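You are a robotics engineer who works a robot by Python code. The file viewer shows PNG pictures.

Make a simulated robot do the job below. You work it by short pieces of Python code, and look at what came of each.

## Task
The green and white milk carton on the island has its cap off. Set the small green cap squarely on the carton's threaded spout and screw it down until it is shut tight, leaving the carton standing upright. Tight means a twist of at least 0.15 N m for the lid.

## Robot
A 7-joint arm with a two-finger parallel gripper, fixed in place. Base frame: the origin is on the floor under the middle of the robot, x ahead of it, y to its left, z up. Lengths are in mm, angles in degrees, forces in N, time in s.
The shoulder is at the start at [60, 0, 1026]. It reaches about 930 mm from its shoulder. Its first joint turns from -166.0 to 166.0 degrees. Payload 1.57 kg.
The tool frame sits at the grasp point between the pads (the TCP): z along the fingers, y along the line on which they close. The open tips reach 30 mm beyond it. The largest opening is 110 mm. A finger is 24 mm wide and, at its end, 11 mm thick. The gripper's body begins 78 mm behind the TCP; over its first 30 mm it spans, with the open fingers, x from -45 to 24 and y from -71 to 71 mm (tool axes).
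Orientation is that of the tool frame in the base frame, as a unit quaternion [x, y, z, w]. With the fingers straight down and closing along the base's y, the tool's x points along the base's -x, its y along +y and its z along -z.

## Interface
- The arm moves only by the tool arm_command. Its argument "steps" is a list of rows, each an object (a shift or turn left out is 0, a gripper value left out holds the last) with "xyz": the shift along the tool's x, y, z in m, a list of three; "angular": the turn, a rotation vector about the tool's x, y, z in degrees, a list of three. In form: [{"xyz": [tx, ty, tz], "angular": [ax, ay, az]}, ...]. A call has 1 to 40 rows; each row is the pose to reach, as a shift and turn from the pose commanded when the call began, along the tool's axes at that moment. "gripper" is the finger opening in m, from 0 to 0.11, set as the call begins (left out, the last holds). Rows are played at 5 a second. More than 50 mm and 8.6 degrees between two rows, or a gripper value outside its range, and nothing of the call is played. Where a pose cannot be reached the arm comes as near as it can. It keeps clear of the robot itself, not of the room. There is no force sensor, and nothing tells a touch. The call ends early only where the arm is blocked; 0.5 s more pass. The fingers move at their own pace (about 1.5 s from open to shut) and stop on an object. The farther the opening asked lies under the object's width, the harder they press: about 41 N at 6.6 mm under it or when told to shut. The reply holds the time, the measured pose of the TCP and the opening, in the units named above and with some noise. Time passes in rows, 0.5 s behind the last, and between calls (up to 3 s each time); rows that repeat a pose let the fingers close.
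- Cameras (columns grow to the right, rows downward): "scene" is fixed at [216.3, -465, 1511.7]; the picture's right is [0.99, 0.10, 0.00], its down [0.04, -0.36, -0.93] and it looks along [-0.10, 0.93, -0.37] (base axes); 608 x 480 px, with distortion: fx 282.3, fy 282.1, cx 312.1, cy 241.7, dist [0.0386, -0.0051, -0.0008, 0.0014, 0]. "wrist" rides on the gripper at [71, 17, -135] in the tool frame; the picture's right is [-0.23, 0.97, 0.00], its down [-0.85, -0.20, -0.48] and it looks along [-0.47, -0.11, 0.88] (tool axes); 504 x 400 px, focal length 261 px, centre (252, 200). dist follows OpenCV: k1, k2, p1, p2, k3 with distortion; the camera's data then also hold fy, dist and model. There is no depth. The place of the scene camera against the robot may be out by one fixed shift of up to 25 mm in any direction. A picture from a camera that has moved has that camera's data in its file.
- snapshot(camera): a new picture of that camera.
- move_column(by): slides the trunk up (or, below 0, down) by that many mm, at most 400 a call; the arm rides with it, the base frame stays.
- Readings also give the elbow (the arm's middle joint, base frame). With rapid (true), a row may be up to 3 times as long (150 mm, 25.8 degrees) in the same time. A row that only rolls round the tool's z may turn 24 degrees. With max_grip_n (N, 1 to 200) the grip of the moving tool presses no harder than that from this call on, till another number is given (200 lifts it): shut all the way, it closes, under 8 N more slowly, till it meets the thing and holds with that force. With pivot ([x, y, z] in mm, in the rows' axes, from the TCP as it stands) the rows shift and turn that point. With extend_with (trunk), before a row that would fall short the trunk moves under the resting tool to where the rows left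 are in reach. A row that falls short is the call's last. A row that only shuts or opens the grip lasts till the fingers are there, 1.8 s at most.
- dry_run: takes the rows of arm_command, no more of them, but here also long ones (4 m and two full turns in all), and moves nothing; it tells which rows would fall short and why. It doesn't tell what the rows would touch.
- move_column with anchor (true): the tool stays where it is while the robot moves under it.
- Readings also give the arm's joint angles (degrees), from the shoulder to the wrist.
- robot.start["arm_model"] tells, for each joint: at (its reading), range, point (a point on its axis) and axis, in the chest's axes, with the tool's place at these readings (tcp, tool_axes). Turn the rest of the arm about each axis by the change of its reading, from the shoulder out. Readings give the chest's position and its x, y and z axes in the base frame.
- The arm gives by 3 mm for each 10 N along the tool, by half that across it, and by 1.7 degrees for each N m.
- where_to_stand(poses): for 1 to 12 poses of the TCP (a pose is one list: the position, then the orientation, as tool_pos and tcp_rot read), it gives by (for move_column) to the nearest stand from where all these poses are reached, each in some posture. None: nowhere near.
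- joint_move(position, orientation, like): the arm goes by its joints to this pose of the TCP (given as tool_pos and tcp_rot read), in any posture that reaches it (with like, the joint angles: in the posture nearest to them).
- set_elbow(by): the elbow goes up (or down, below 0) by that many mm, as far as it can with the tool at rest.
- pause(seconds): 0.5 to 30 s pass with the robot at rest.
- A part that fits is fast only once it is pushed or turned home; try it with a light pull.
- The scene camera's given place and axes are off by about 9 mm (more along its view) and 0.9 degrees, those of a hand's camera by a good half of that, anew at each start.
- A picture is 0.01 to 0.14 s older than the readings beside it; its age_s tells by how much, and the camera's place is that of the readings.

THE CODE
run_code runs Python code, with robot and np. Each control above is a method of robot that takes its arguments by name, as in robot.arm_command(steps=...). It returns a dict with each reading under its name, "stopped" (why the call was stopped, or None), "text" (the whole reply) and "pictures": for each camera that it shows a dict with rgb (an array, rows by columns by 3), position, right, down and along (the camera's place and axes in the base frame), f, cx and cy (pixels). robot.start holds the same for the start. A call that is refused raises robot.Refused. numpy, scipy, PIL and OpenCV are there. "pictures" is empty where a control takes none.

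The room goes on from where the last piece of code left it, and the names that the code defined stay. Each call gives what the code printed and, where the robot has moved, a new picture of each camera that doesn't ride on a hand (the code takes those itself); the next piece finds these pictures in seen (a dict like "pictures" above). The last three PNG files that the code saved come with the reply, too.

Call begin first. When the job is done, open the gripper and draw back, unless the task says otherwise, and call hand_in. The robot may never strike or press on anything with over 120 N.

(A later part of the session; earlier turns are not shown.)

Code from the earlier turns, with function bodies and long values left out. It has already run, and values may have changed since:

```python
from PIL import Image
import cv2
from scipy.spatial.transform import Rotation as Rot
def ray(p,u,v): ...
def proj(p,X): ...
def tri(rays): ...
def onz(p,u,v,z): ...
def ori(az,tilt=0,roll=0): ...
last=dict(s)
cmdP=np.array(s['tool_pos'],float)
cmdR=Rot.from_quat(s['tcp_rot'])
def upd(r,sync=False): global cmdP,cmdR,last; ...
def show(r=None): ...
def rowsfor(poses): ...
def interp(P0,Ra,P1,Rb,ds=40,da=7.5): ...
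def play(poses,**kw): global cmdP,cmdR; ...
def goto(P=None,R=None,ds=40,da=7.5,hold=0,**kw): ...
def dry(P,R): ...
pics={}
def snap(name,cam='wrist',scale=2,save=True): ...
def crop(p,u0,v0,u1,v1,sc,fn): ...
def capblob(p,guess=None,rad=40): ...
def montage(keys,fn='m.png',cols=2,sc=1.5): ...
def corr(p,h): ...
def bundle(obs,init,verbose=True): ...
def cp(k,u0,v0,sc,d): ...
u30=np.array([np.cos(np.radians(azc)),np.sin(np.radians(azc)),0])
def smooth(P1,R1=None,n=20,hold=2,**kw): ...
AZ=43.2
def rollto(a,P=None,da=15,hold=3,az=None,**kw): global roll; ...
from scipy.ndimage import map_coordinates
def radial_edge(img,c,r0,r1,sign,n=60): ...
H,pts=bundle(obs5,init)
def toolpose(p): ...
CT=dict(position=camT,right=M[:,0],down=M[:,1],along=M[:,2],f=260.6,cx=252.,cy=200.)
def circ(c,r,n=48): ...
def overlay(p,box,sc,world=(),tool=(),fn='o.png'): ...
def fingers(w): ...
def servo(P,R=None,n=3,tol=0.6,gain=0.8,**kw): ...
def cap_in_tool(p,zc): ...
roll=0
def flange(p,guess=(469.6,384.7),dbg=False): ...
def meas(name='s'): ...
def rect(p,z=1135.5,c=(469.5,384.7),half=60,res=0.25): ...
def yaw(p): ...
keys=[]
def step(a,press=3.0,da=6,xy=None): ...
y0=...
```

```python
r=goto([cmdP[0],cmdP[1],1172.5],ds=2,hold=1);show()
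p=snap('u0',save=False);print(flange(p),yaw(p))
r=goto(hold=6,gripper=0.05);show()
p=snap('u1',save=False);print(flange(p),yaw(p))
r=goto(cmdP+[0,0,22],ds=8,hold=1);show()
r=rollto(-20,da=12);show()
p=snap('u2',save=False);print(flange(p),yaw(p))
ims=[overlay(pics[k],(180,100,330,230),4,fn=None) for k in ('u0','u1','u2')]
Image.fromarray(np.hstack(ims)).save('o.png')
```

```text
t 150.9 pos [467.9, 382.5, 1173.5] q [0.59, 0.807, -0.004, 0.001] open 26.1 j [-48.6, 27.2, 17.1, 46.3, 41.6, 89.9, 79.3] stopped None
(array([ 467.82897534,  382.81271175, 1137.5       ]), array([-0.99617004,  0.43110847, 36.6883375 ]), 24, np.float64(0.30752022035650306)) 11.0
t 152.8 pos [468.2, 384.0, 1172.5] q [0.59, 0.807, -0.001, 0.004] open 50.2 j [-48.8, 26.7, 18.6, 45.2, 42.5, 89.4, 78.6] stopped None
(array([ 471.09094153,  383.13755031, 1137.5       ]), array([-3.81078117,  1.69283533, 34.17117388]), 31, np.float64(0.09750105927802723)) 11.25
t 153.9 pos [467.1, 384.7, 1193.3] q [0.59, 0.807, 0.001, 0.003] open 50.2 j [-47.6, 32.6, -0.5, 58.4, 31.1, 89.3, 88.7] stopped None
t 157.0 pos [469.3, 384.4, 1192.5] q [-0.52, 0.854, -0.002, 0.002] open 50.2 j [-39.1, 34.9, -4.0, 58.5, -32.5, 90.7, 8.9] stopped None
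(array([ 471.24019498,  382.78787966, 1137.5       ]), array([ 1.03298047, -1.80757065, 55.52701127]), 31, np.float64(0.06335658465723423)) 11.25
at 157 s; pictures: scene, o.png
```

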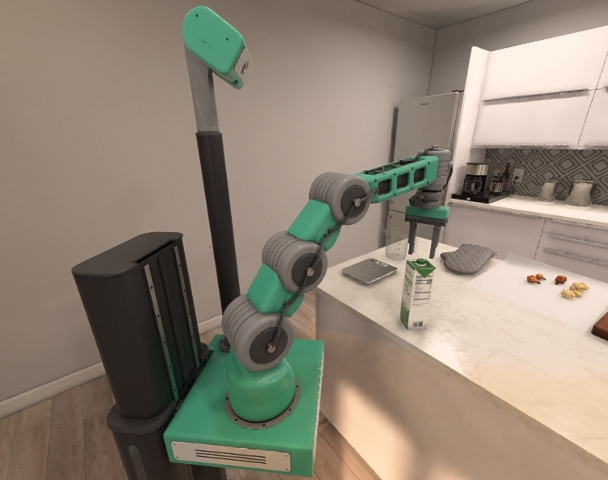

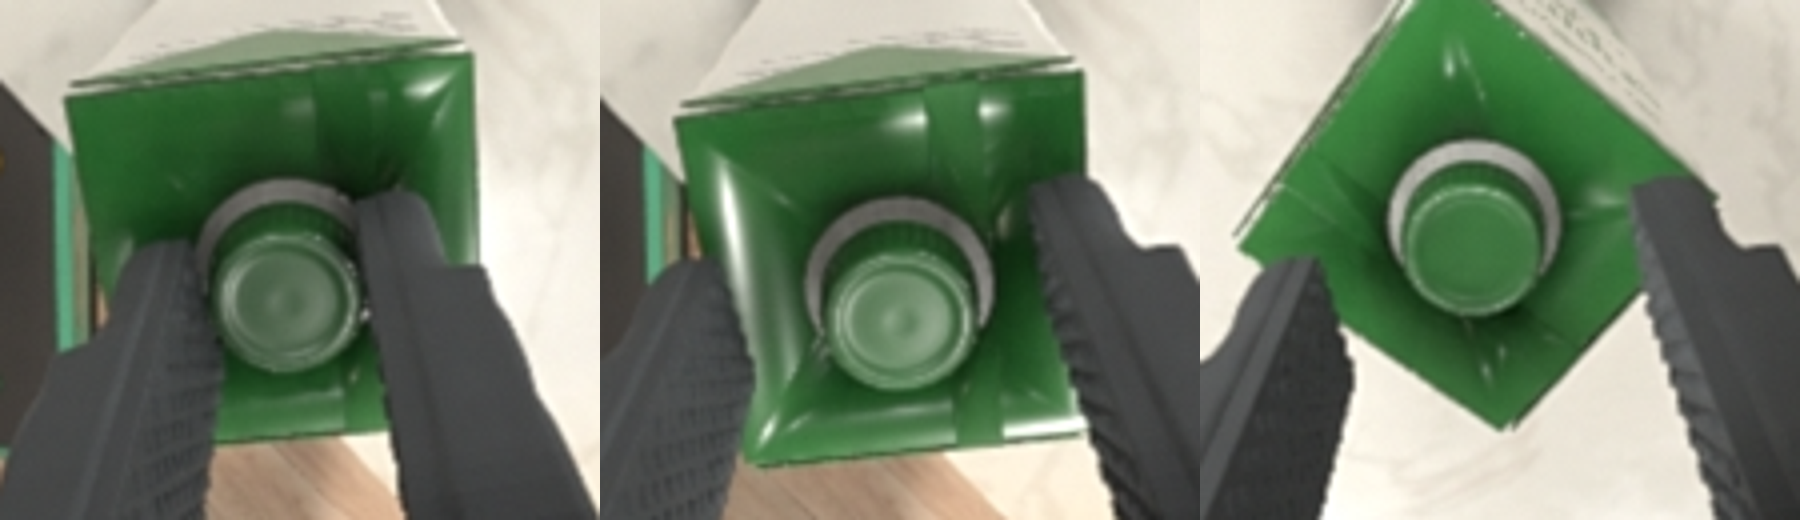

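```python
def rollerr(a,r=None):
    r=r or last
    return ((ori(AZ,0).inv()*Rot.from_quat(r['tcp_rot']))*Rot.from_euler('z',-a,degrees=True)).as_rotvec(degrees=True)
def avg(a,n=3):
    E=[rollerr(a)];P=[last['tool_pos']]
    for i in range(n):
        r=robot.pause(seconds=0.5);upd(r);E.append(rollerr(a));P.append(r['tool_pos'])
    return np.mean(E,0),np.std(E,0),np.mean(P,0)
r=goto([471.5,383,1180],ds=4,hold=15);show()
r=rollto(-35,da=5);show()
for a in (-30,-25,-20,-15,-10,-5,0,5,10):
    r=rollto(a,da=2.5,hold=1);m,sd,P=avg(a,2);print(a,m.round(2),sd.round(2),P.round(1),last['joint angles'])
```

```text
t 160.9 pos [470.3, 383.7, 1178.9] q [-0.52, 0.854, -0.003, 0.002] open 50.2 j [-37.5, 32.9, 5.9, 50.7, -46.0, 90.5, 20.9] stopped None
t 162.2 pos [470.3, 383.6, 1179.4] q [-0.626, 0.78, -0.003, 0.002] open 50.2 j [-37.3, 34.9, 2.4, 52.2, -48.4, 90.5, 8.0] stopped None
-30 [ 0.47 -0.06  0.45] [0. 0. 0.] [ 471.1  382.7 1178.9] [-37.3, 34.2, 3.6, 51.7, -47.5, 90.5, 11.9]
-25 [ 0.36 -0.1   0.52] [0.01 0.05 0.07] [ 470.9  382.3 1179.9] [-37.5, 33.4, 5.0, 51.1, -46.6, 90.5, 16.4]
-20 [ 0.47 -0.02  0.58] [0.   0.   0.07] [ 470.2  383.9 1180.3] [-37.7, 32.8, 5.5, 51.2, -44.6, 90.6, 19.6]
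-15 [0.35 0.01 0.56] [0.01 0.05 0.  ] [ 470.5  384.6 1179.6] [-37.8, 32.3, 6.4, 50.8, -43.0, 90.6, 23.1]
-10 [0.38 0.07 0.53] [0.07 0.04 0.07] [ 470.6  383.2 1179.1] [-37.9, 31.5, 7.9, 50.2, -41.8, 90.6, 27.0]
-5 [0.42 0.19 0.5 ] [0.02 0.05 0.07] [ 471.1  384.1 1178.5] [-38.1, 30.9, 8.9, 49.8, -40.2, 90.6, 30.6]
0 [0.47 0.06 0.75] [0. 0. 0.] [ 470.8  382.5 1180.1] [-38.1, 29.5, 11.6, 48.2, -40.0, 90.9, 35.6]
5 [ 0.19 -0.25  0.54] [0.07 0.03 0.07] [ 471.   382.4 1179.7] [-38.1, 28.5, 12.8, 48.3, -38.4, 90.3, 38.8]
10 [ 0.26 -0.17  0.47] [0.07 0.02 0.07] [ 471.   382.8 1180.4] [-38.4, 28.0, 13.3, 48.3, -36.1, 90.3, 41.8]
at 178 s; pictures: scene
```

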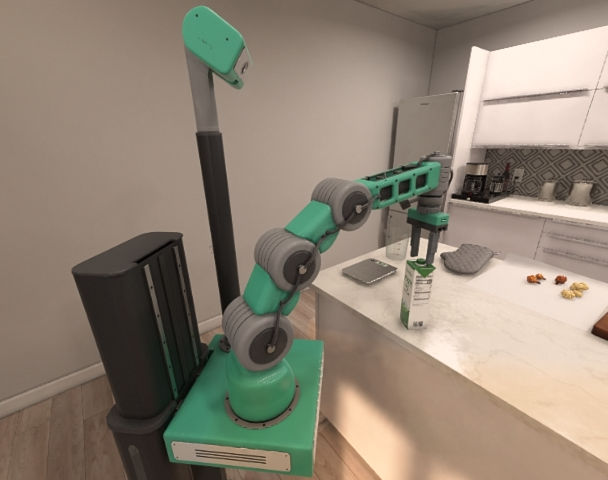

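```python
O=ori(AZ,0);E=O*Rot.from_rotvec(np.radians([0.38,-0.03,0.54]))*O.inv()
cmdR=E*cmdR
r=goto(cmdP,ori(AZ,0,roll),hold=1)
r=rollto(0,da=5,hold=2);r=rollto(5,da=2.5,hold=2);print(rollerr(5))
r=goto([cmdP[0],cmdP[1],1173],ds=2,hold=3);show()
def meas(name='s',guess=(471,383)):
    p=snap(name,save=False);g,t,n,sd=flange(p,guess);return t,n
for i in range(5):
    t,n=meas();e=t[:2]-[-0.5,0.3];print(t.round(2),cmdP.round(1),last['tool_pos'])
    ez=1172.8-last['tool_pos'][2]
    if np.linalg.norm(e)<0.45 and abs(ez)<0.7: break
    r=goto(cmdP+0.6*(cmdR.apply([*e,0])+[0,0,ez]),hold=2)
r=goto(hold=6,gripper=0.0,max_grip_n=41);show()
t,n=meas('v0');print(t,yaw(pics['v0']),rollerr(5))
zc0=last['tool_pos'][2]
for d in (3,6,8):
    r=goto([cmdP[0],cmdP[1],zc0-d],ds=1.5,hold=2);t,n=meas('v1');print(cmdP.round(1),last['tool_pos'],t.round(1),rollerr(5).round(2),yaw(pics['v1']))
ims=[overlay(pics[k],(180,100,330,230),5,fn=None) for k in ('v0','v1')]
Image.fromarray(np.hstack(ims)).save('o.png')
```

```text
[ 0.04680758 -0.10463966  0.13384034]
t 181.7 pos [471.3, 383.3, 1172.3] q [-0.326, 0.945, 0.0, 0.001] open 50.2 j [-37.8, 27.2, 17.7, 44.7, -41.1, 90.3, 40.8] stopped None
[ 0.54 -0.11 35.65] [ 471.5  383.  1173. ] [471.3, 383.3, 1172.3]
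[ 0.54 -0.19 35.64] [ 471.2  382.4 1173.3] [471.2, 383.4, 1172.3]
[-0.74  0.05 36.85] [ 470.9  381.8 1173.6] [469.9, 381.3, 1172.0]
[-8.300e-01  3.000e-02  3.674e+01] [ 471.1  381.8 1174.1] [469.9, 381.2, 1171.9]
[-0.69 -0.06 37.67] [ 471.3  381.8 1174.6] [470.3, 382.3, 1172.9]
t 186.9 pos [470.5, 382.4, 1173.2] q [-0.326, 0.945, 0.0, 0.001] open 26.1 j [-37.9, 27.2, 17.0, 45.5, -40.6, 90.3, 40.4] stopped None
[-0.55908887  0.05076141 37.95692058] 10.75 [ 0.04680758 -0.10463966  0.13384034]
[ 471.3  381.8 1170.2] [470.4, 382.2, 1173.2] [-0.4  0.1 37.4] [-0.06 -0.15  0.03] 10.75
[ 471.3  381.8 1167.2] [470.2, 382.0, 1173.2] [-0.1  0.2 36.3] [ 0.04 -0.36  0.17] 10.75
[ 471.3  381.8 1165.2] [469.9, 381.8, 1173.2] [-0.4  0.  37.4] [ 0.02 -0.62  0.13] 10.75
at 190 s; pictures: scene, o.png
```

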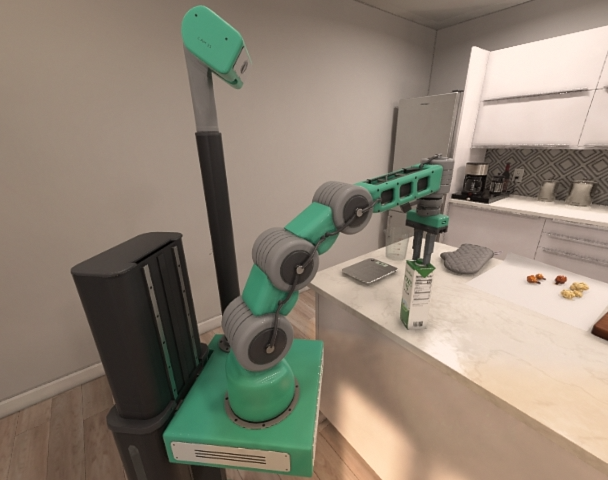

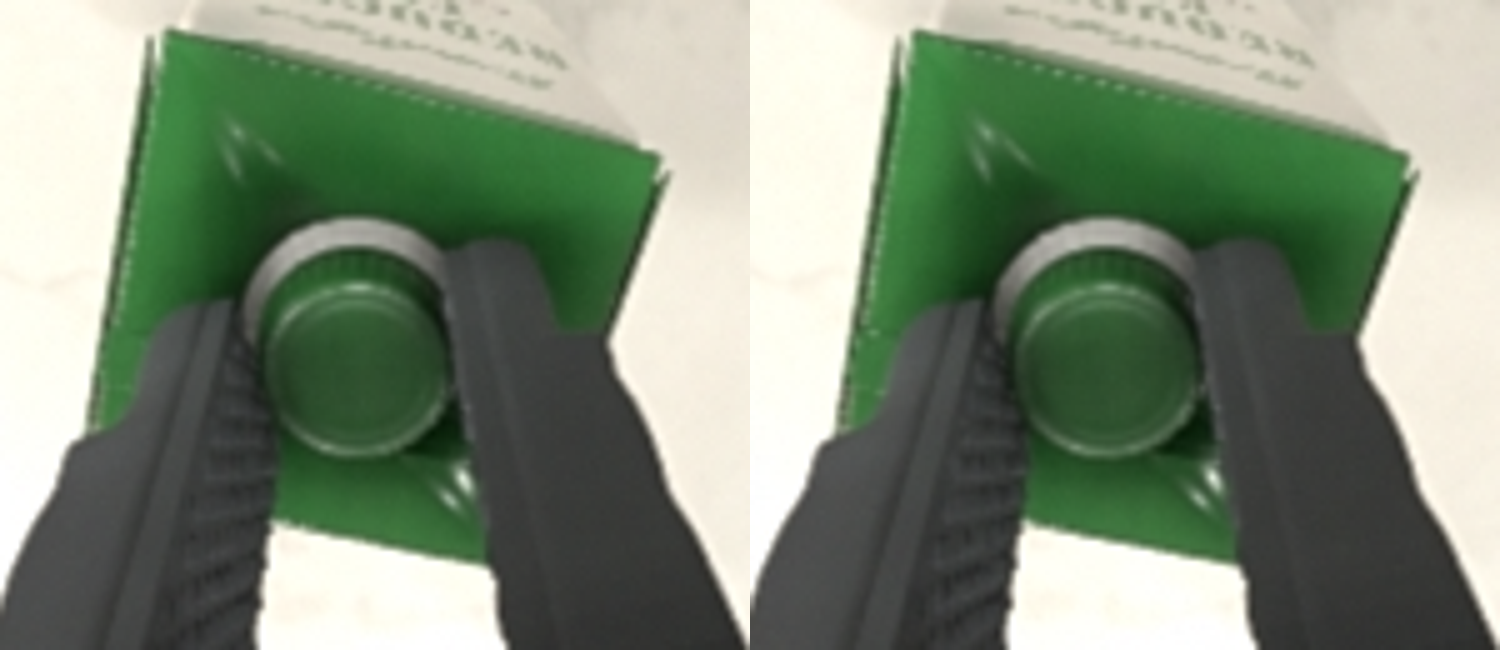

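```python
def tstep(a,z=None,xy=None):
    xy=cmdP[:2] if xy is None else xy
    r=rollto(a,P=[xy[0],xy[1],cmdP[2] if z is None else z],da=2,hold=1)
    k='t%d'%len(keys);keys.append(k);p=snap(k,save=False);g,t,n,sd=flange(p,(471,383));y=yaw(p)
    m,s_,P=avg(a,1)
    print(k,'roll',a,'got',P.round(1),'err',m.round(2),'fl',g[:2].round(1),t.round(1),'yaw',y,'rel',round((a+m[2]+y)%90,1),last['joint angles'][4],last['opening'],r['stopped'])
    return y,m
for a in (9,13,17,21,25,29):
    y,m=tstep(a)
    if m[2]<-1.2: break
ims=[overlay(pics[k],(180,100,330,230),4,fn=None) for k in ('v1',keys[-4],keys[-1])]
Image.fromarray(np.hstack(ims)).save('o.png')
```

```text
t10 roll 9 got [ 470.3  381.9 1173.2] err [ 0.07 -0.54 -0.35] fl [471.5 382.6] [-0.5 -0.  37.6] yaw 10.5 rel 19.1 -40.4 26.1 None
t11 roll 13 got [ 469.8  381.4 1173.8] err [ 0.18 -0.82 -0.23] fl [470.9 381.5] [-0.3  0.1 37. ] yaw 9.0 rel 21.8 -39.9 26.1 None
t12 roll 17 got [ 468.5  380.2 1174.5] err [ 0.26 -0.91 -0.22] fl [469.9 379.9] [-0.5  0.  37.5] yaw 5.5 rel 22.3 -38.8 26.1 None
t13 roll 21 got [ 468.9  380.  1172.8] err [ 0.19 -0.63 -0.29] fl [470.  382.1] [-0.4  0.  37.2] yaw 2.5 rel 23.2 -36.6 26.1 None
t14 roll 25 got [ 469.7  381.8 1173.3] err [ 0.31 -0.55 -0.44] fl [469.2 383.4] [-0.2  0.1 36.6] yaw 89.0 rel 23.6 -34.8 26.1 None
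t15 roll 29 got [ 470.2  381.6 1173.3] err [ 0.15 -0.6  -0.62] fl [469.6 382.9] [-0.3  0.1 37. ] yaw 87.5 rel 25.9 -33.3 26.1 None
at 198 s; pictures: scene, o.png
```

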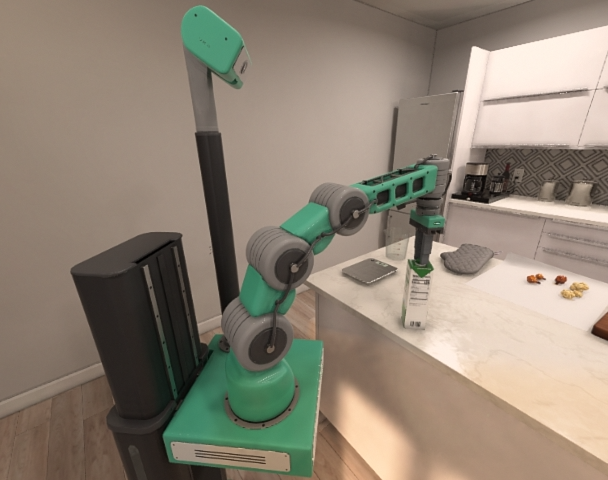

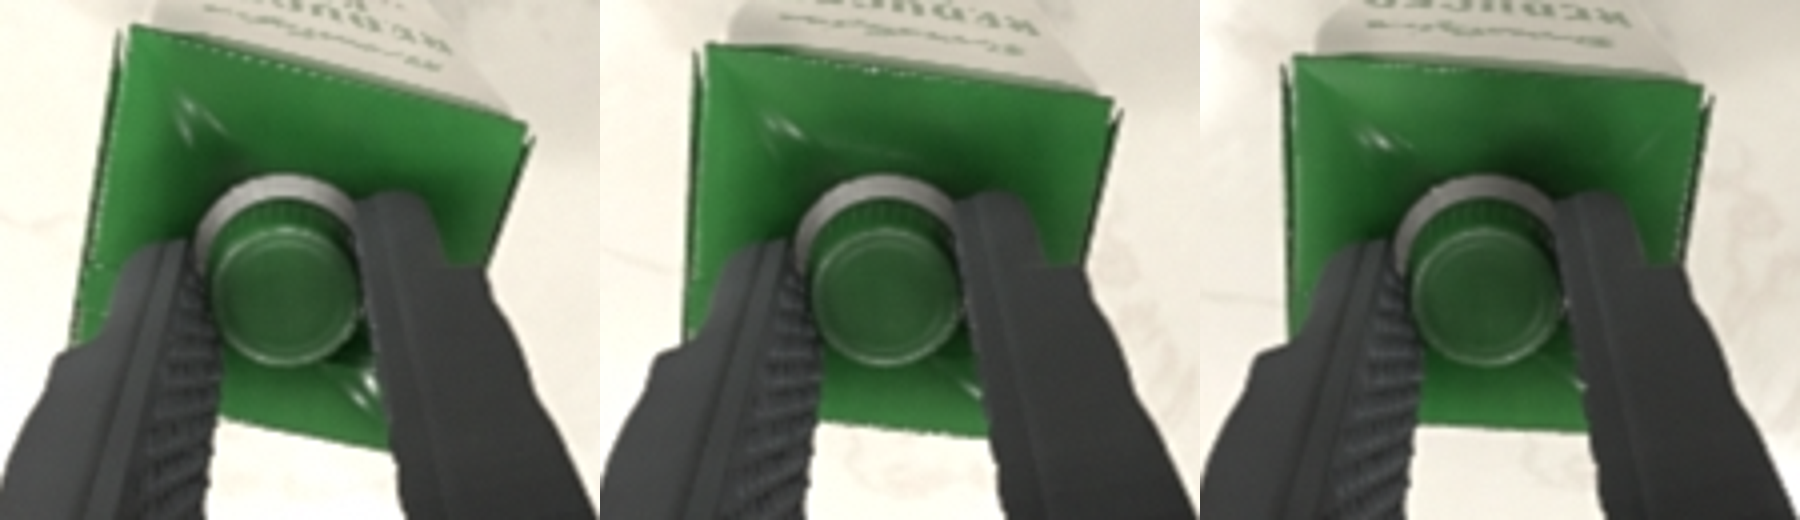

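```python
r=goto([cmdP[0]+0.3,cmdP[1]+0.5,1163.5],ds=1,hold=1);show()
for a in (32,35,38,41):
    y,m=tstep(a)
    if m[2]<-1.2: break
ims=[overlay(pics[k],(180,100,330,230),4,fn=None) for k in (keys[-5],keys[-3],keys[-1])]
Image.fromarray(np.hstack(ims)).save('o.png')
```

```text
t 198.4 pos [470.2, 381.6, 1173.3] q [-0.128, 0.992, 0.002, 0.008] open 26.1 j [-38.7, 22.0, 26.6, 40.4, -33.3, 90.4, 57.3] stopped None
t16 roll 32 got [ 470.2  382.2 1173.3] err [ 0.31 -0.78 -0.39] fl [469.9 383. ] [ 0.   0.2 35.8] yaw 87.0 rel 28.6 -31.9 26.1 None
t17 roll 35 got [ 470.2  382.2 1173.3] err [ 0.33 -0.77 -0.52] fl [470.2 381.7] [-0.3  0.1 36.8] yaw 86.75 rel 31.2 -31.0 26.1 None
t18 roll 38 got [ 470.6  382.2 1173.3] err [ 0.34 -0.31 -0.64] fl [470.9 383.6] [-0.2  0.2 36.3] yaw 86.0 rel 33.4 -29.0 25.8 None
t19 roll 41 got [ 470.7  381.6 1172.9] err [ 0.47 -0.35 -0.38] fl [471.4 381.3] [-0.5  0.1 37.4] yaw 83.0 rel 33.6 -28.1 25.9 None
at 204 s; pictures: scene, o.png
```

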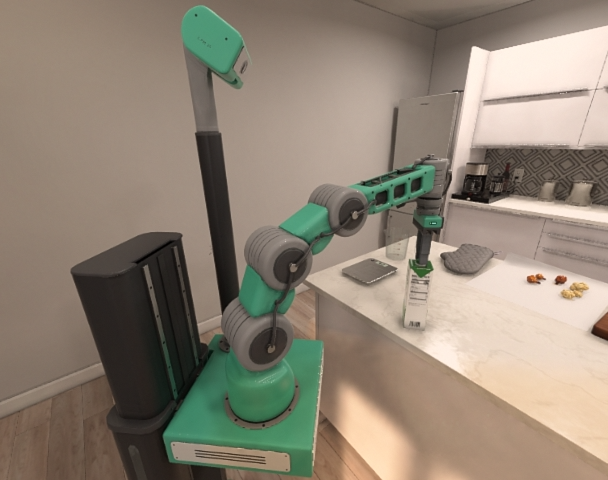

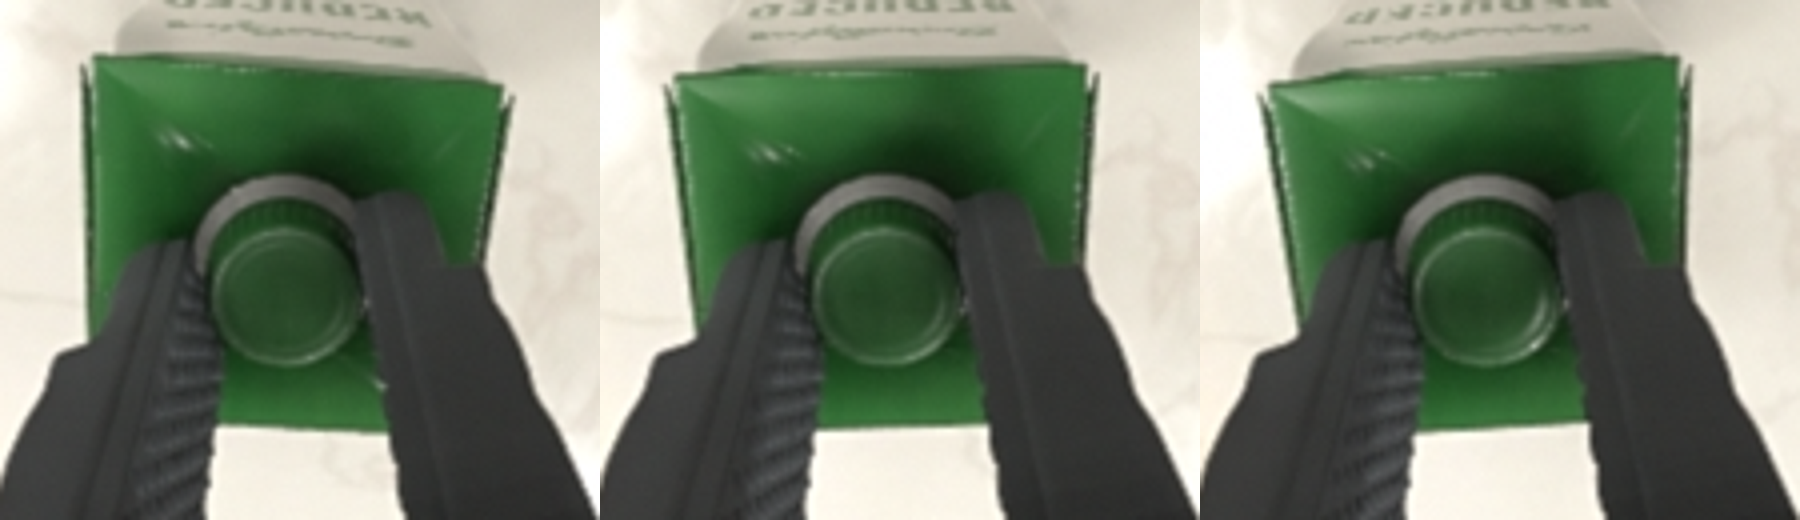

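```python
def unwrap(p,c=(-0.4,0.1),r=12.8):
    an=np.radians(np.arange(-50,80,0.25));zs=np.arange(20,35,0.1)
    A,Z=np.meshgrid(an,zs);X=np.stack([c[0]+r*np.cos(A),c[1]+r*np.sin(A),Z],-1).reshape(-1,3)
    uv=proj(CT,X).reshape(*A.shape,2).astype(np.float32)
    return cv2.remap(p['rgb'],uv[...,0],uv[...,1],cv2.INTER_CUBIC)
kk=['v0','v1']+['t%d'%i for i in range(10,20)]
U=[unwrap(pics[k]) for k in kk]
from scipy.ndimage import gaussian_filter1d
sig=[]
for u in U:
    s_=u[60:110,:,:].astype(float).mean((0,2));s_=s_-gaussian_filter1d(s_,20);sig.append(s_)
an=np.arange(-50,80,0.25);m=(an>-20)&(an<45)
per=np.arange(5,20,0.05);pw=[sum(abs(np.sum(s_[m]*np.exp(2j*np.pi*an[m]/P)))**2 for s_ in sig) for P in per];P=per[np.argmax(pw)];print('period',P)
for k,s_ in zip(kk,sig):
    z=np.sum(s_[m]*np.exp(2j*np.pi*an[m]/P));print(k,round(np.angle(z)/2/np.pi*P,2),round(abs(z)/m.sum(),2))
im=np.vstack([np.clip(u[40:130].astype(float)*2.5,0,255).astype(np.uint8) for u in U]);Image.fromarray(im).resize((1040,1080)).save('o.png')
```

```text
period 10.449999999999982
v0 1.07 1.41
v1 0.42 1.43
t10 0.62 1.34
t11 0.34 1.31
t12 0.47 1.45
t13 0.27 1.21
t14 0.32 1.27
t15 0.39 1.15
t16 0.62 1.23
t17 0.23 1.24
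t18 0.04 1.37
t19 0.38 1.19
at 204 s; pictures: o.png
```

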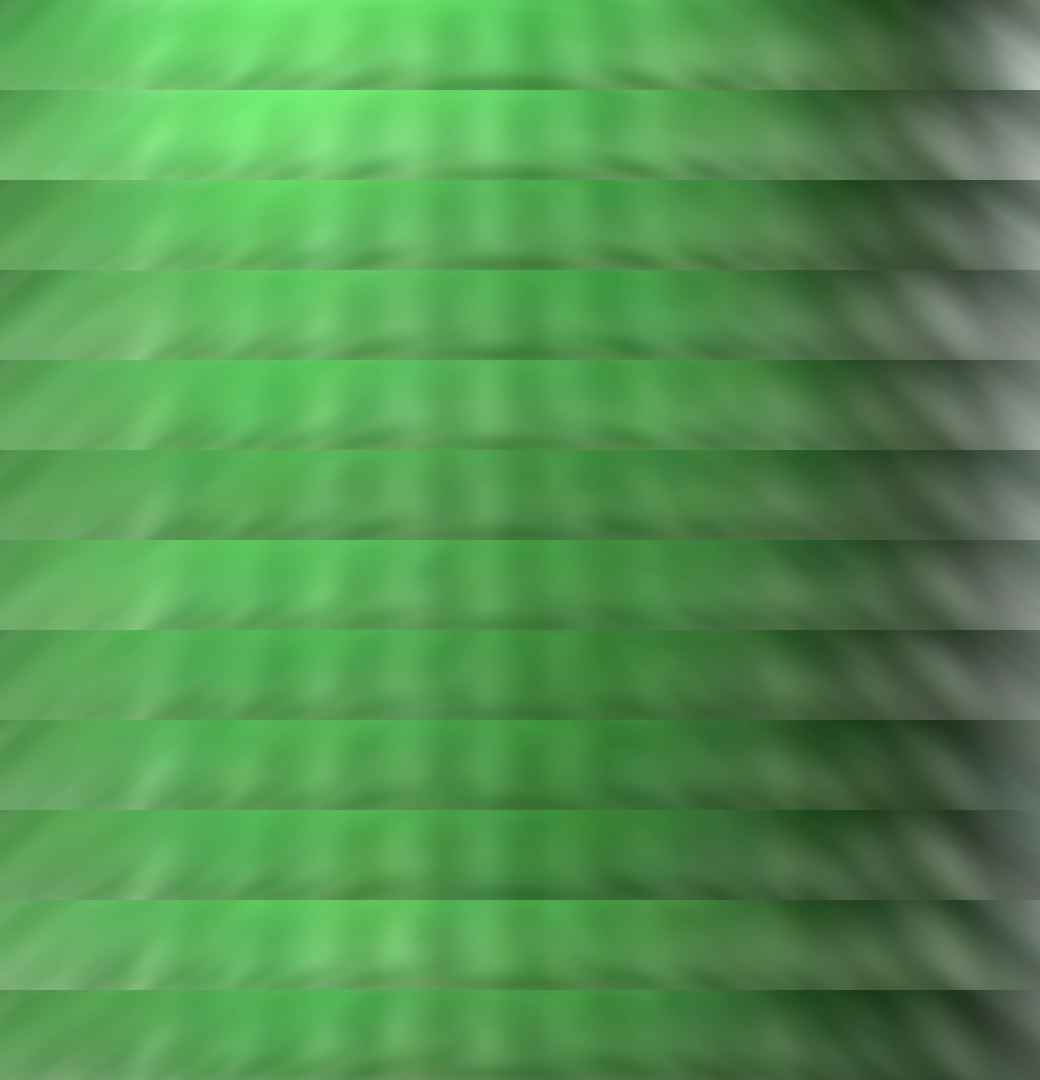

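```python
def rib(p):
    u=unwrap(p);s_=u[60:110].astype(float).mean((0,2));s_=s_-gaussian_filter1d(s_,20);mm=(an>-20)&(an<45)
    return round(np.angle(np.sum(s_[mm]*np.exp(2j*np.pi*an[mm]/10.45)))/2/np.pi*10.45,2)
for a in (45,49,53,57,61):
    y,m=tstep(a,z=1163);print('   rib',rib(pics[keys[-1]]))
    if m[2]<-1.1 or last['tool_pos'][2]<1171.5: break
ims=[overlay(pics[k],(180,100,330,230),4,fn=None) for k in (keys[-5],keys[-3],keys[-1])]
Image.fromarray(np.hstack(ims)).save('o.png')
```

```text
t20 roll 45 got [ 471.4  380.6 1174.7] err [ 0.6  -0.37 -0.31] fl [471.7 380.3] [-0.4  0.2 36.8] yaw 79.25 rel 33.9 -26.4 25.9 None
   rib 0.17
t21 roll 49 got [ 468.8  380.6 1174.1] err [ 0.65 -0.15 -0.7 ] fl [470.1 383. ] [-0.2  0.3 35.7] yaw 75.75 rel 34.1 -24.4 25.9 None
   rib -0.33
t22 roll 53 got [ 469.2  381.5 1172.8] err [ 0.42 -0.22 -0.74] fl [470.1 381.8] [-0.4  0.2 36.2] yaw 72.25 rel 34.5 -22.2 25.9 None
   rib -0.07
t23 roll 57 got [ 469.6  381.4 1172.8] err [ 0.23 -0.26 -0.36] fl [471.2 380.8] [-0.8  0.1 37.6] yaw 68.25 rel 34.9 -25.7 25.9 None
   rib -0.27
t24 roll 61 got [ 470.8  381.9 1173.7] err [ 0.5  -0.1  -0.55] fl [470.2 383. ] [-0.2  0.2 35.4] yaw 64.25 rel 34.7 -23.3 25.9 None
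   rib 0.01
at 210 s; pictures: scene, o.png
```

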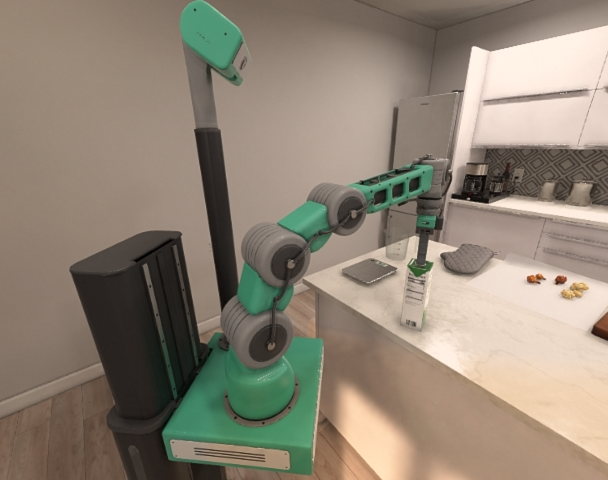

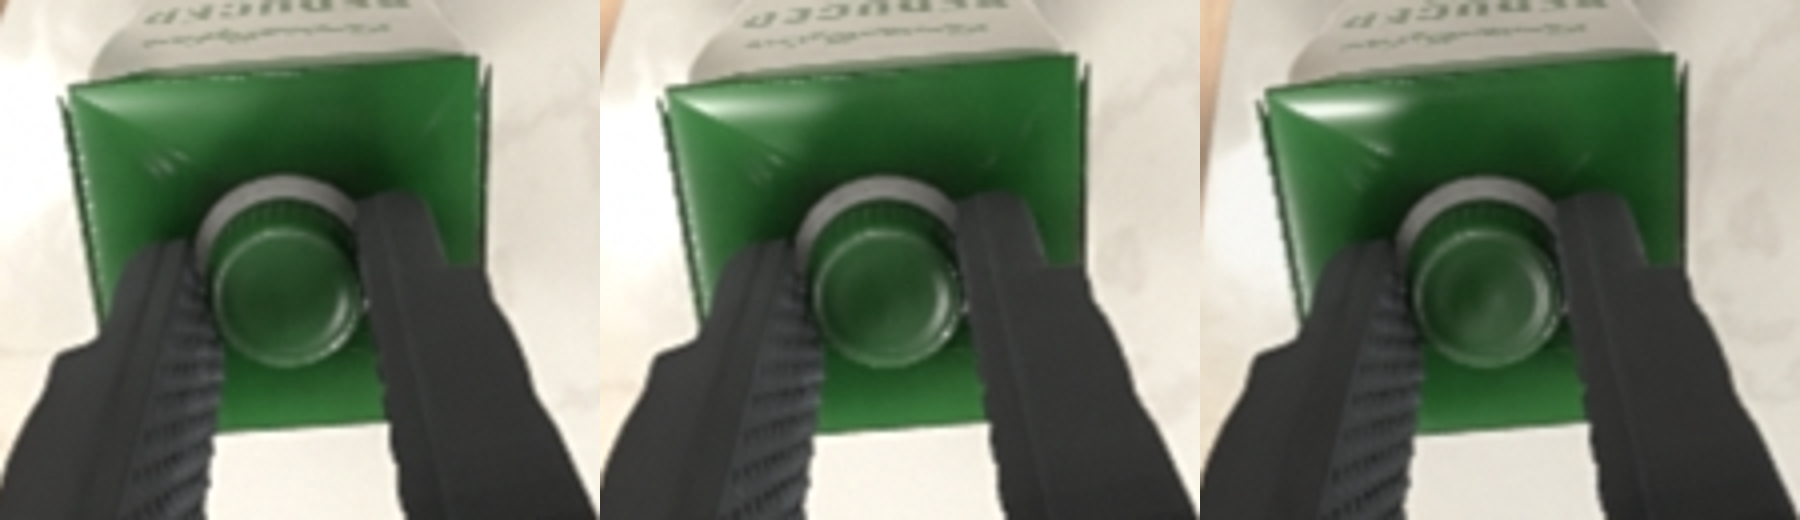

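```python
r=goto([cmdP[0],cmdP[1],1173],ds=1.5,hold=2);show()
t,n=meas('w1');print(t.round(1),rollerr(roll).round(2),yaw(pics['w1']),rib(pics['w1']))
r=goto([cmdP[0],cmdP[1],1182],ds=1.5,hold=2);show()
p=snap('w2',save=False)
def flange_tool(p,zt):
    # flange centre in the tool frame for an assumed depth
    q=dict(CT,rgb=p['rgb']);img=p['rgb'].astype(float).min(2);g=np.array([0,0,zt]);P=[]
    for a in np.radians(np.arange(-35,55,5))+0.245:
        rr=np.arange(14.5,19.5,0.05);X=g+np.stack([rr*np.cos(a),rr*np.sin(a),0*rr],1);uv=proj(q,X)
        v=map_coordinates(img,[uv[:,1],uv[:,0]],order=3);P.append(rr[np.argmin(np.gradient(v))])
    return np.round(np.median(P),2)
print([flange_tool(pics[k],36.5) for k in ('s2','v1','t24','w1','w2')],rib(p))
ims=[overlay(pics[k],(180,100,330,230),5,fn=None) for k in ('w1','w2')]
Image.fromarray(np.hstack(ims)).save('o.png')
```

```text
t 212.2 pos [470.9, 382.4, 1174.4] q [0.155, 0.988, -0.005, 0.0] open 25.9 j [-40.2, 20.5, 29.6, 39.4, -22.0, 91.0, 80.0] stopped None
[-0.3  0.3 36. ] [0.35 0.45 0.03] 63.25 -0.42
t 215.0 pos [472.0, 381.6, 1181.3] q [0.157, 0.988, 0.0, -0.001] open 25.9 j [-40.2, 22.7, 21.3, 46.3, -19.8, 89.9, 78.0] stopped None
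[np.float64(16.15), np.float64(15.9), np.float64(15.58), np.float64(15.7), np.float64(15.78)] -0.72
at 215 s; pictures: scene, o.png
```

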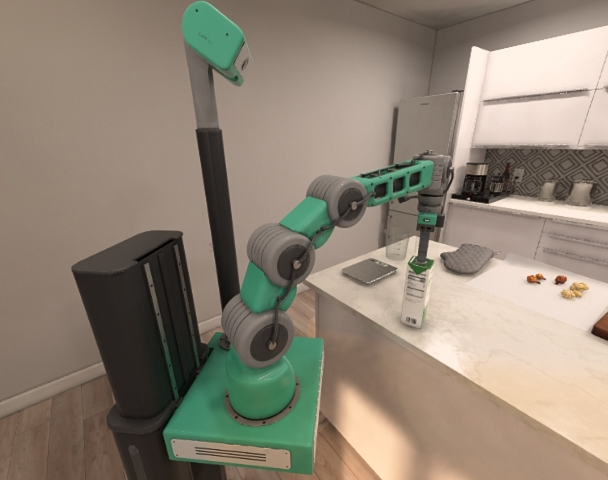

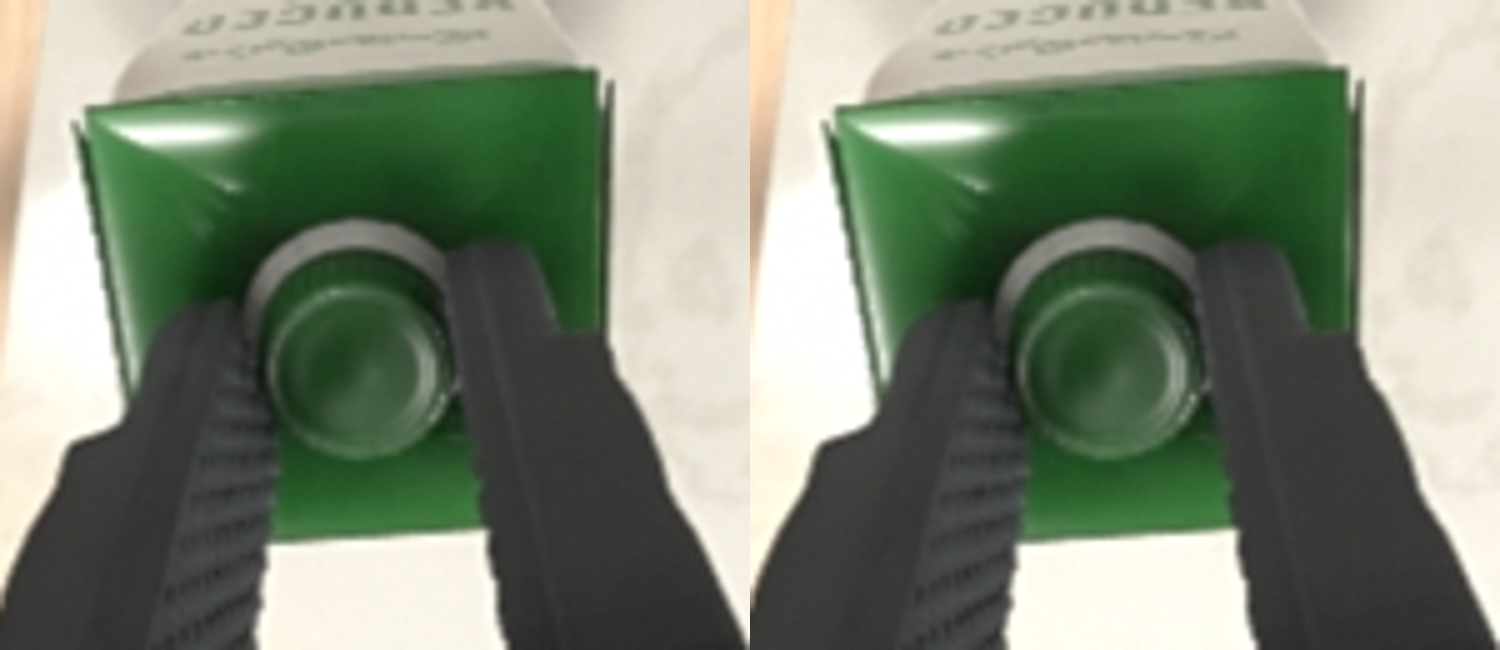

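```python
r=goto([cmdP[0],cmdP[1],1186],ds=2,hold=1);show()
r=rollto(4,da=4,hold=3);show()
p=snap('w3',save=False)
for z in (1180,1177,1175,1173.5,1172):
    r=goto([cmdP[0],cmdP[1],z],ds=2,hold=1);print(z,last['tool_pos'])
t,n=meas('w4');print(t.round(1),rollerr(roll).round(2),yaw(pics['w4']),rib(pics['w4']))
ims=[overlay(pics[k],(180,100,330,230),5,fn=None) for k in ('w3','w4')]
Image.fromarray(np.hstack(ims)).save('o.png')
```

```text
t 215.8 pos [471.0, 381.4, 1185.2] q [0.157, 0.988, -0.001, -0.001] open 25.9 j [-40.3, 23.5, 18.6, 48.1, -19.0, 89.9, 77.3] stopped None
t 219.4 pos [473.1, 383.0, 1185.7] q [-0.336, 0.942, -0.002, -0.003] open 25.9 j [-38.0, 32.1, 4.9, 53.3, -38.0, 90.0, 36.8] stopped None
1180 [472.8, 382.1, 1180.6]
1177 [470.9, 382.4, 1176.6]
1175 [470.8, 384.3, 1173.8]
1173.5 [470.3, 383.0, 1175.5]
1172 [470.5, 382.5, 1175.5]
[-0.6  0.2 37.2] [-0.03  0.36  0.05] 31.0 -1.09
at 223 s; pictures: scene, o.png
```

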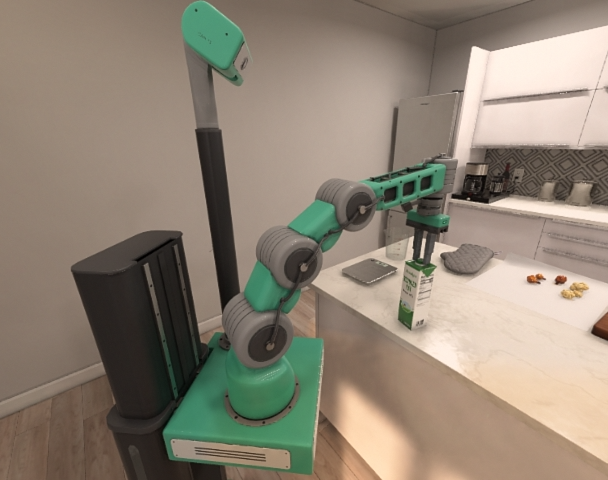

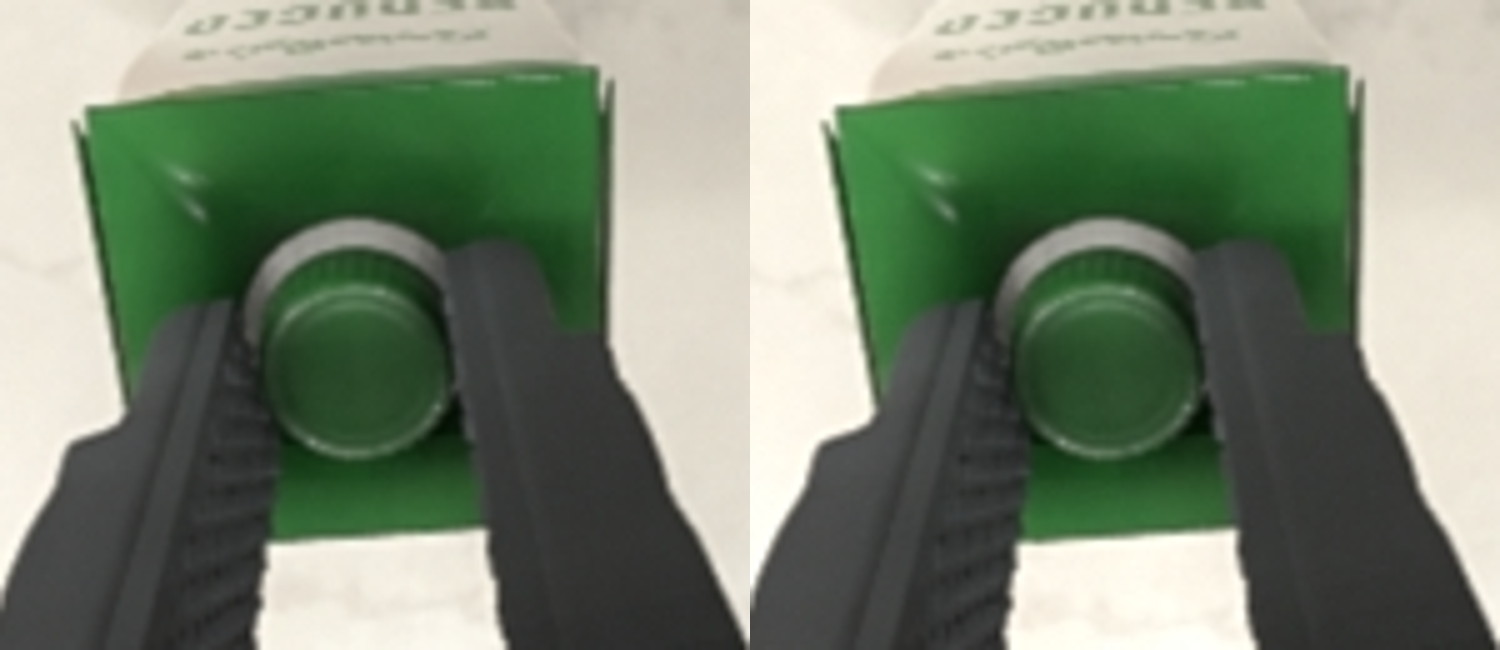

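```python
def box(c,yw,z0=915,z1=1136,h=33):
    Rz=Rot.from_euler('z',yw,degrees=True);sq=np.array([[-h,-h,0],[-h,h,0],[h,h,0],[h,-h,0],[-h,-h,0.]])
    b=Rz.apply(sq)+[*c,z0];t=Rz.apply(sq)+[*c,z1]
    return [b,t]+[np.array([b[i],t[i]]) for i in range(4)]
a=overlay(pics['k00'],(180,60,330,210),5,box((469.3,385.7),30.75),fn=None)
g=flange(pics['w4'],(471,383))[0]
b=overlay(pics['w4'],(180,60,330,210),5,box(g[:2],31),fn=None)
Image.fromarray(np.hstack([a,b])).save('o.png')
```

```text
at 223 s; pictures: o.png
```

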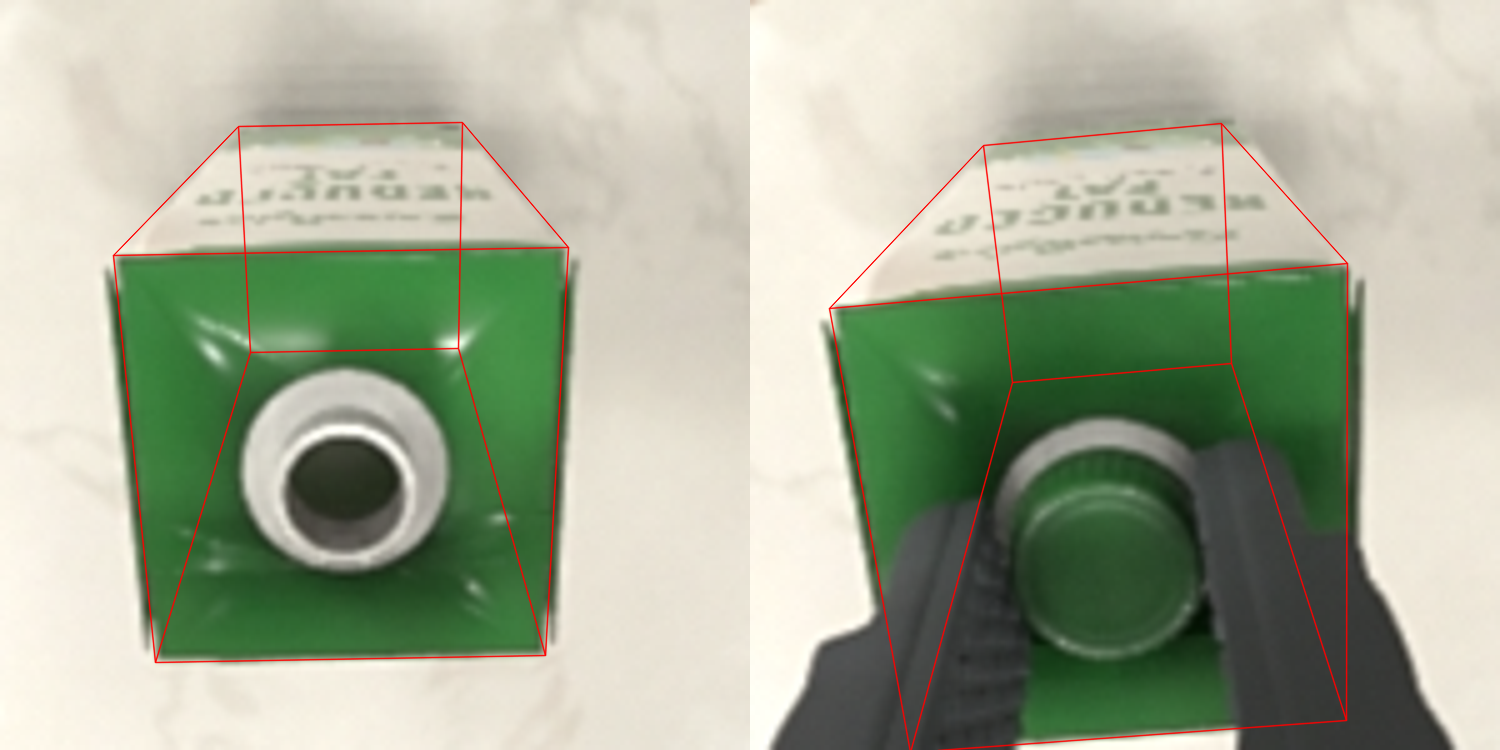

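```python
r=goto([cmdP[0],cmdP[1],1174.5],hold=1)
r=goto(hold=8,gripper=0.11);show()
r=goto(cmdP+[0,0,35],ds=10,hold=2);show()
p=snap('x0',save=False);g=flange(p,(471,383))[0];y=yaw(p);print(g,y)
C1=g[:2].copy()
r=goto([400,340,1230],ori(35,45),hold=0);show()
r=goto([*(C1-135*u30[:2]),1170],ori(31,68),ds=25,hold=3);show()
p=snap('x1',save=False)
uv=proj(corr(p,H),[*C1,1140])[0].astype(int);print(uv)
a=overlay(pics['x0'],(180,80,330,210),5,fn=None)
b=overlay(p,(uv[0]-37,uv[1]-40,uv[0]+38,uv[1]+25),10,fn=None)
Image.fromarray(np.hstack([a,b])).save('o.png')
```

```text
t 227.2 pos [471.8, 381.4, 1174.5] q [-0.335, 0.942, 0.0, 0.002] open 109.5 j [-37.1, 28.7, 16.6, 44.6, -46.7, 90.0, 44.6] stopped None
t 228.7 pos [472.4, 382.1, 1208.1] q [-0.335, 0.942, -0.001, 0.002] open 109.5 j [-40.7, 32.5, -3.4, 60.4, -15.7, 90.4, 17.2] stopped None
[ 467.55015169  385.3318665  1137.5       ] 30.75
t 231.2 pos [400.4, 338.3, 1227.5] q [-0.278, 0.88, 0.114, 0.368] open 109.5 j [-54.5, -21.1, 8.3, 117.8, 16.2, 30.4, 5.5] stopped None
t 232.6 pos [350.8, 316.1, 1168.3] q [-0.224, 0.797, 0.149, 0.541] open 109.5 j [-77.5, -32.5, 19.3, 140.8, 42.4, -5.5, 26.1] stopped None
[254 153]
at 233 s; pictures: scene, o.png
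```

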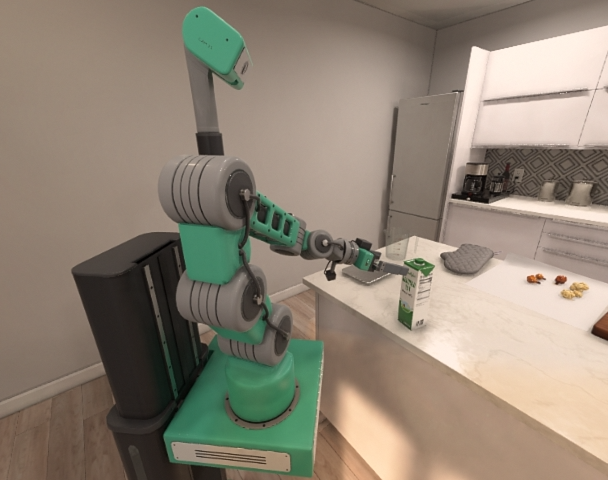

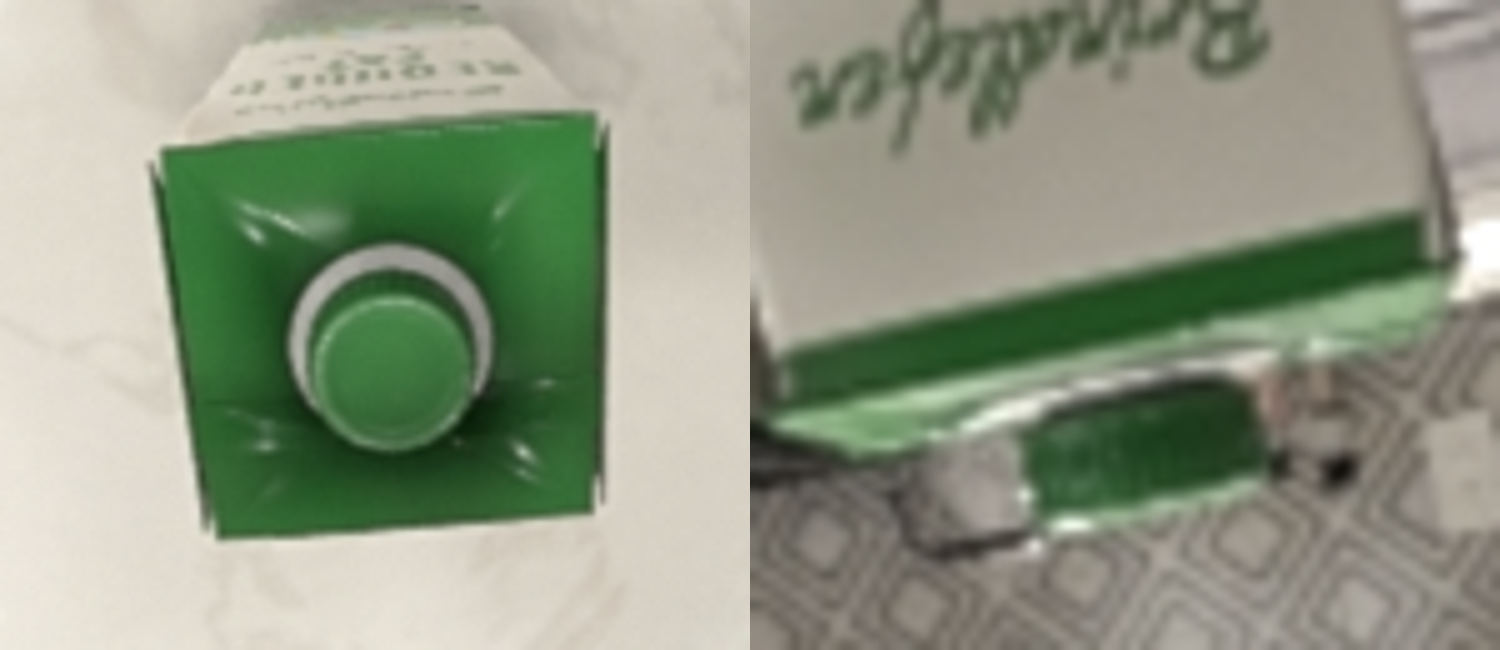

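```python
r=goto([*(C1-30*u30[:2]),1165],ori(31,68),ds=20,hold=3);show()
p=snap('x2',save=False)
uv=proj(corr(p,H),[*C1,1142])[0].astype(int);print(uv)
b=overlay(p,(uv[0]-60,uv[1]-40,uv[0]+60,uv[1]+35),10,[circ([*C1,1148.8],10.7),circ([*C1,1137.5],16.08)],fn=None)
a=overlay(p,(uv[0]-60,uv[1]-40,uv[0]+60,uv[1]+35),10,fn=None)
Image.fromarray(np.vstack([a[::-1,::-1],b[::-1,::-1]])).save('o.png')
r=goto([*(C1-115*u30[:2]),1200],ori(31,68),ds=25,hold=1);show()
```

```text
t 234.5 pos [440.8, 369.3, 1163.3] q [-0.224, 0.798, 0.149, 0.54] open 109.5 j [-59.7, -15.8, 21.2, 123.8, 27.1, -13.1, 17.9] stopped None
[248 156]
t 235.9 pos [367.7, 326.7, 1199.1] q [-0.224, 0.798, 0.149, 0.54] open 109.5 j [-72.9, -32.3, 17.3, 136.6, 38.2, -2.6, 20.2] stopped None
at 236 s; pictures: scene, o.png
```

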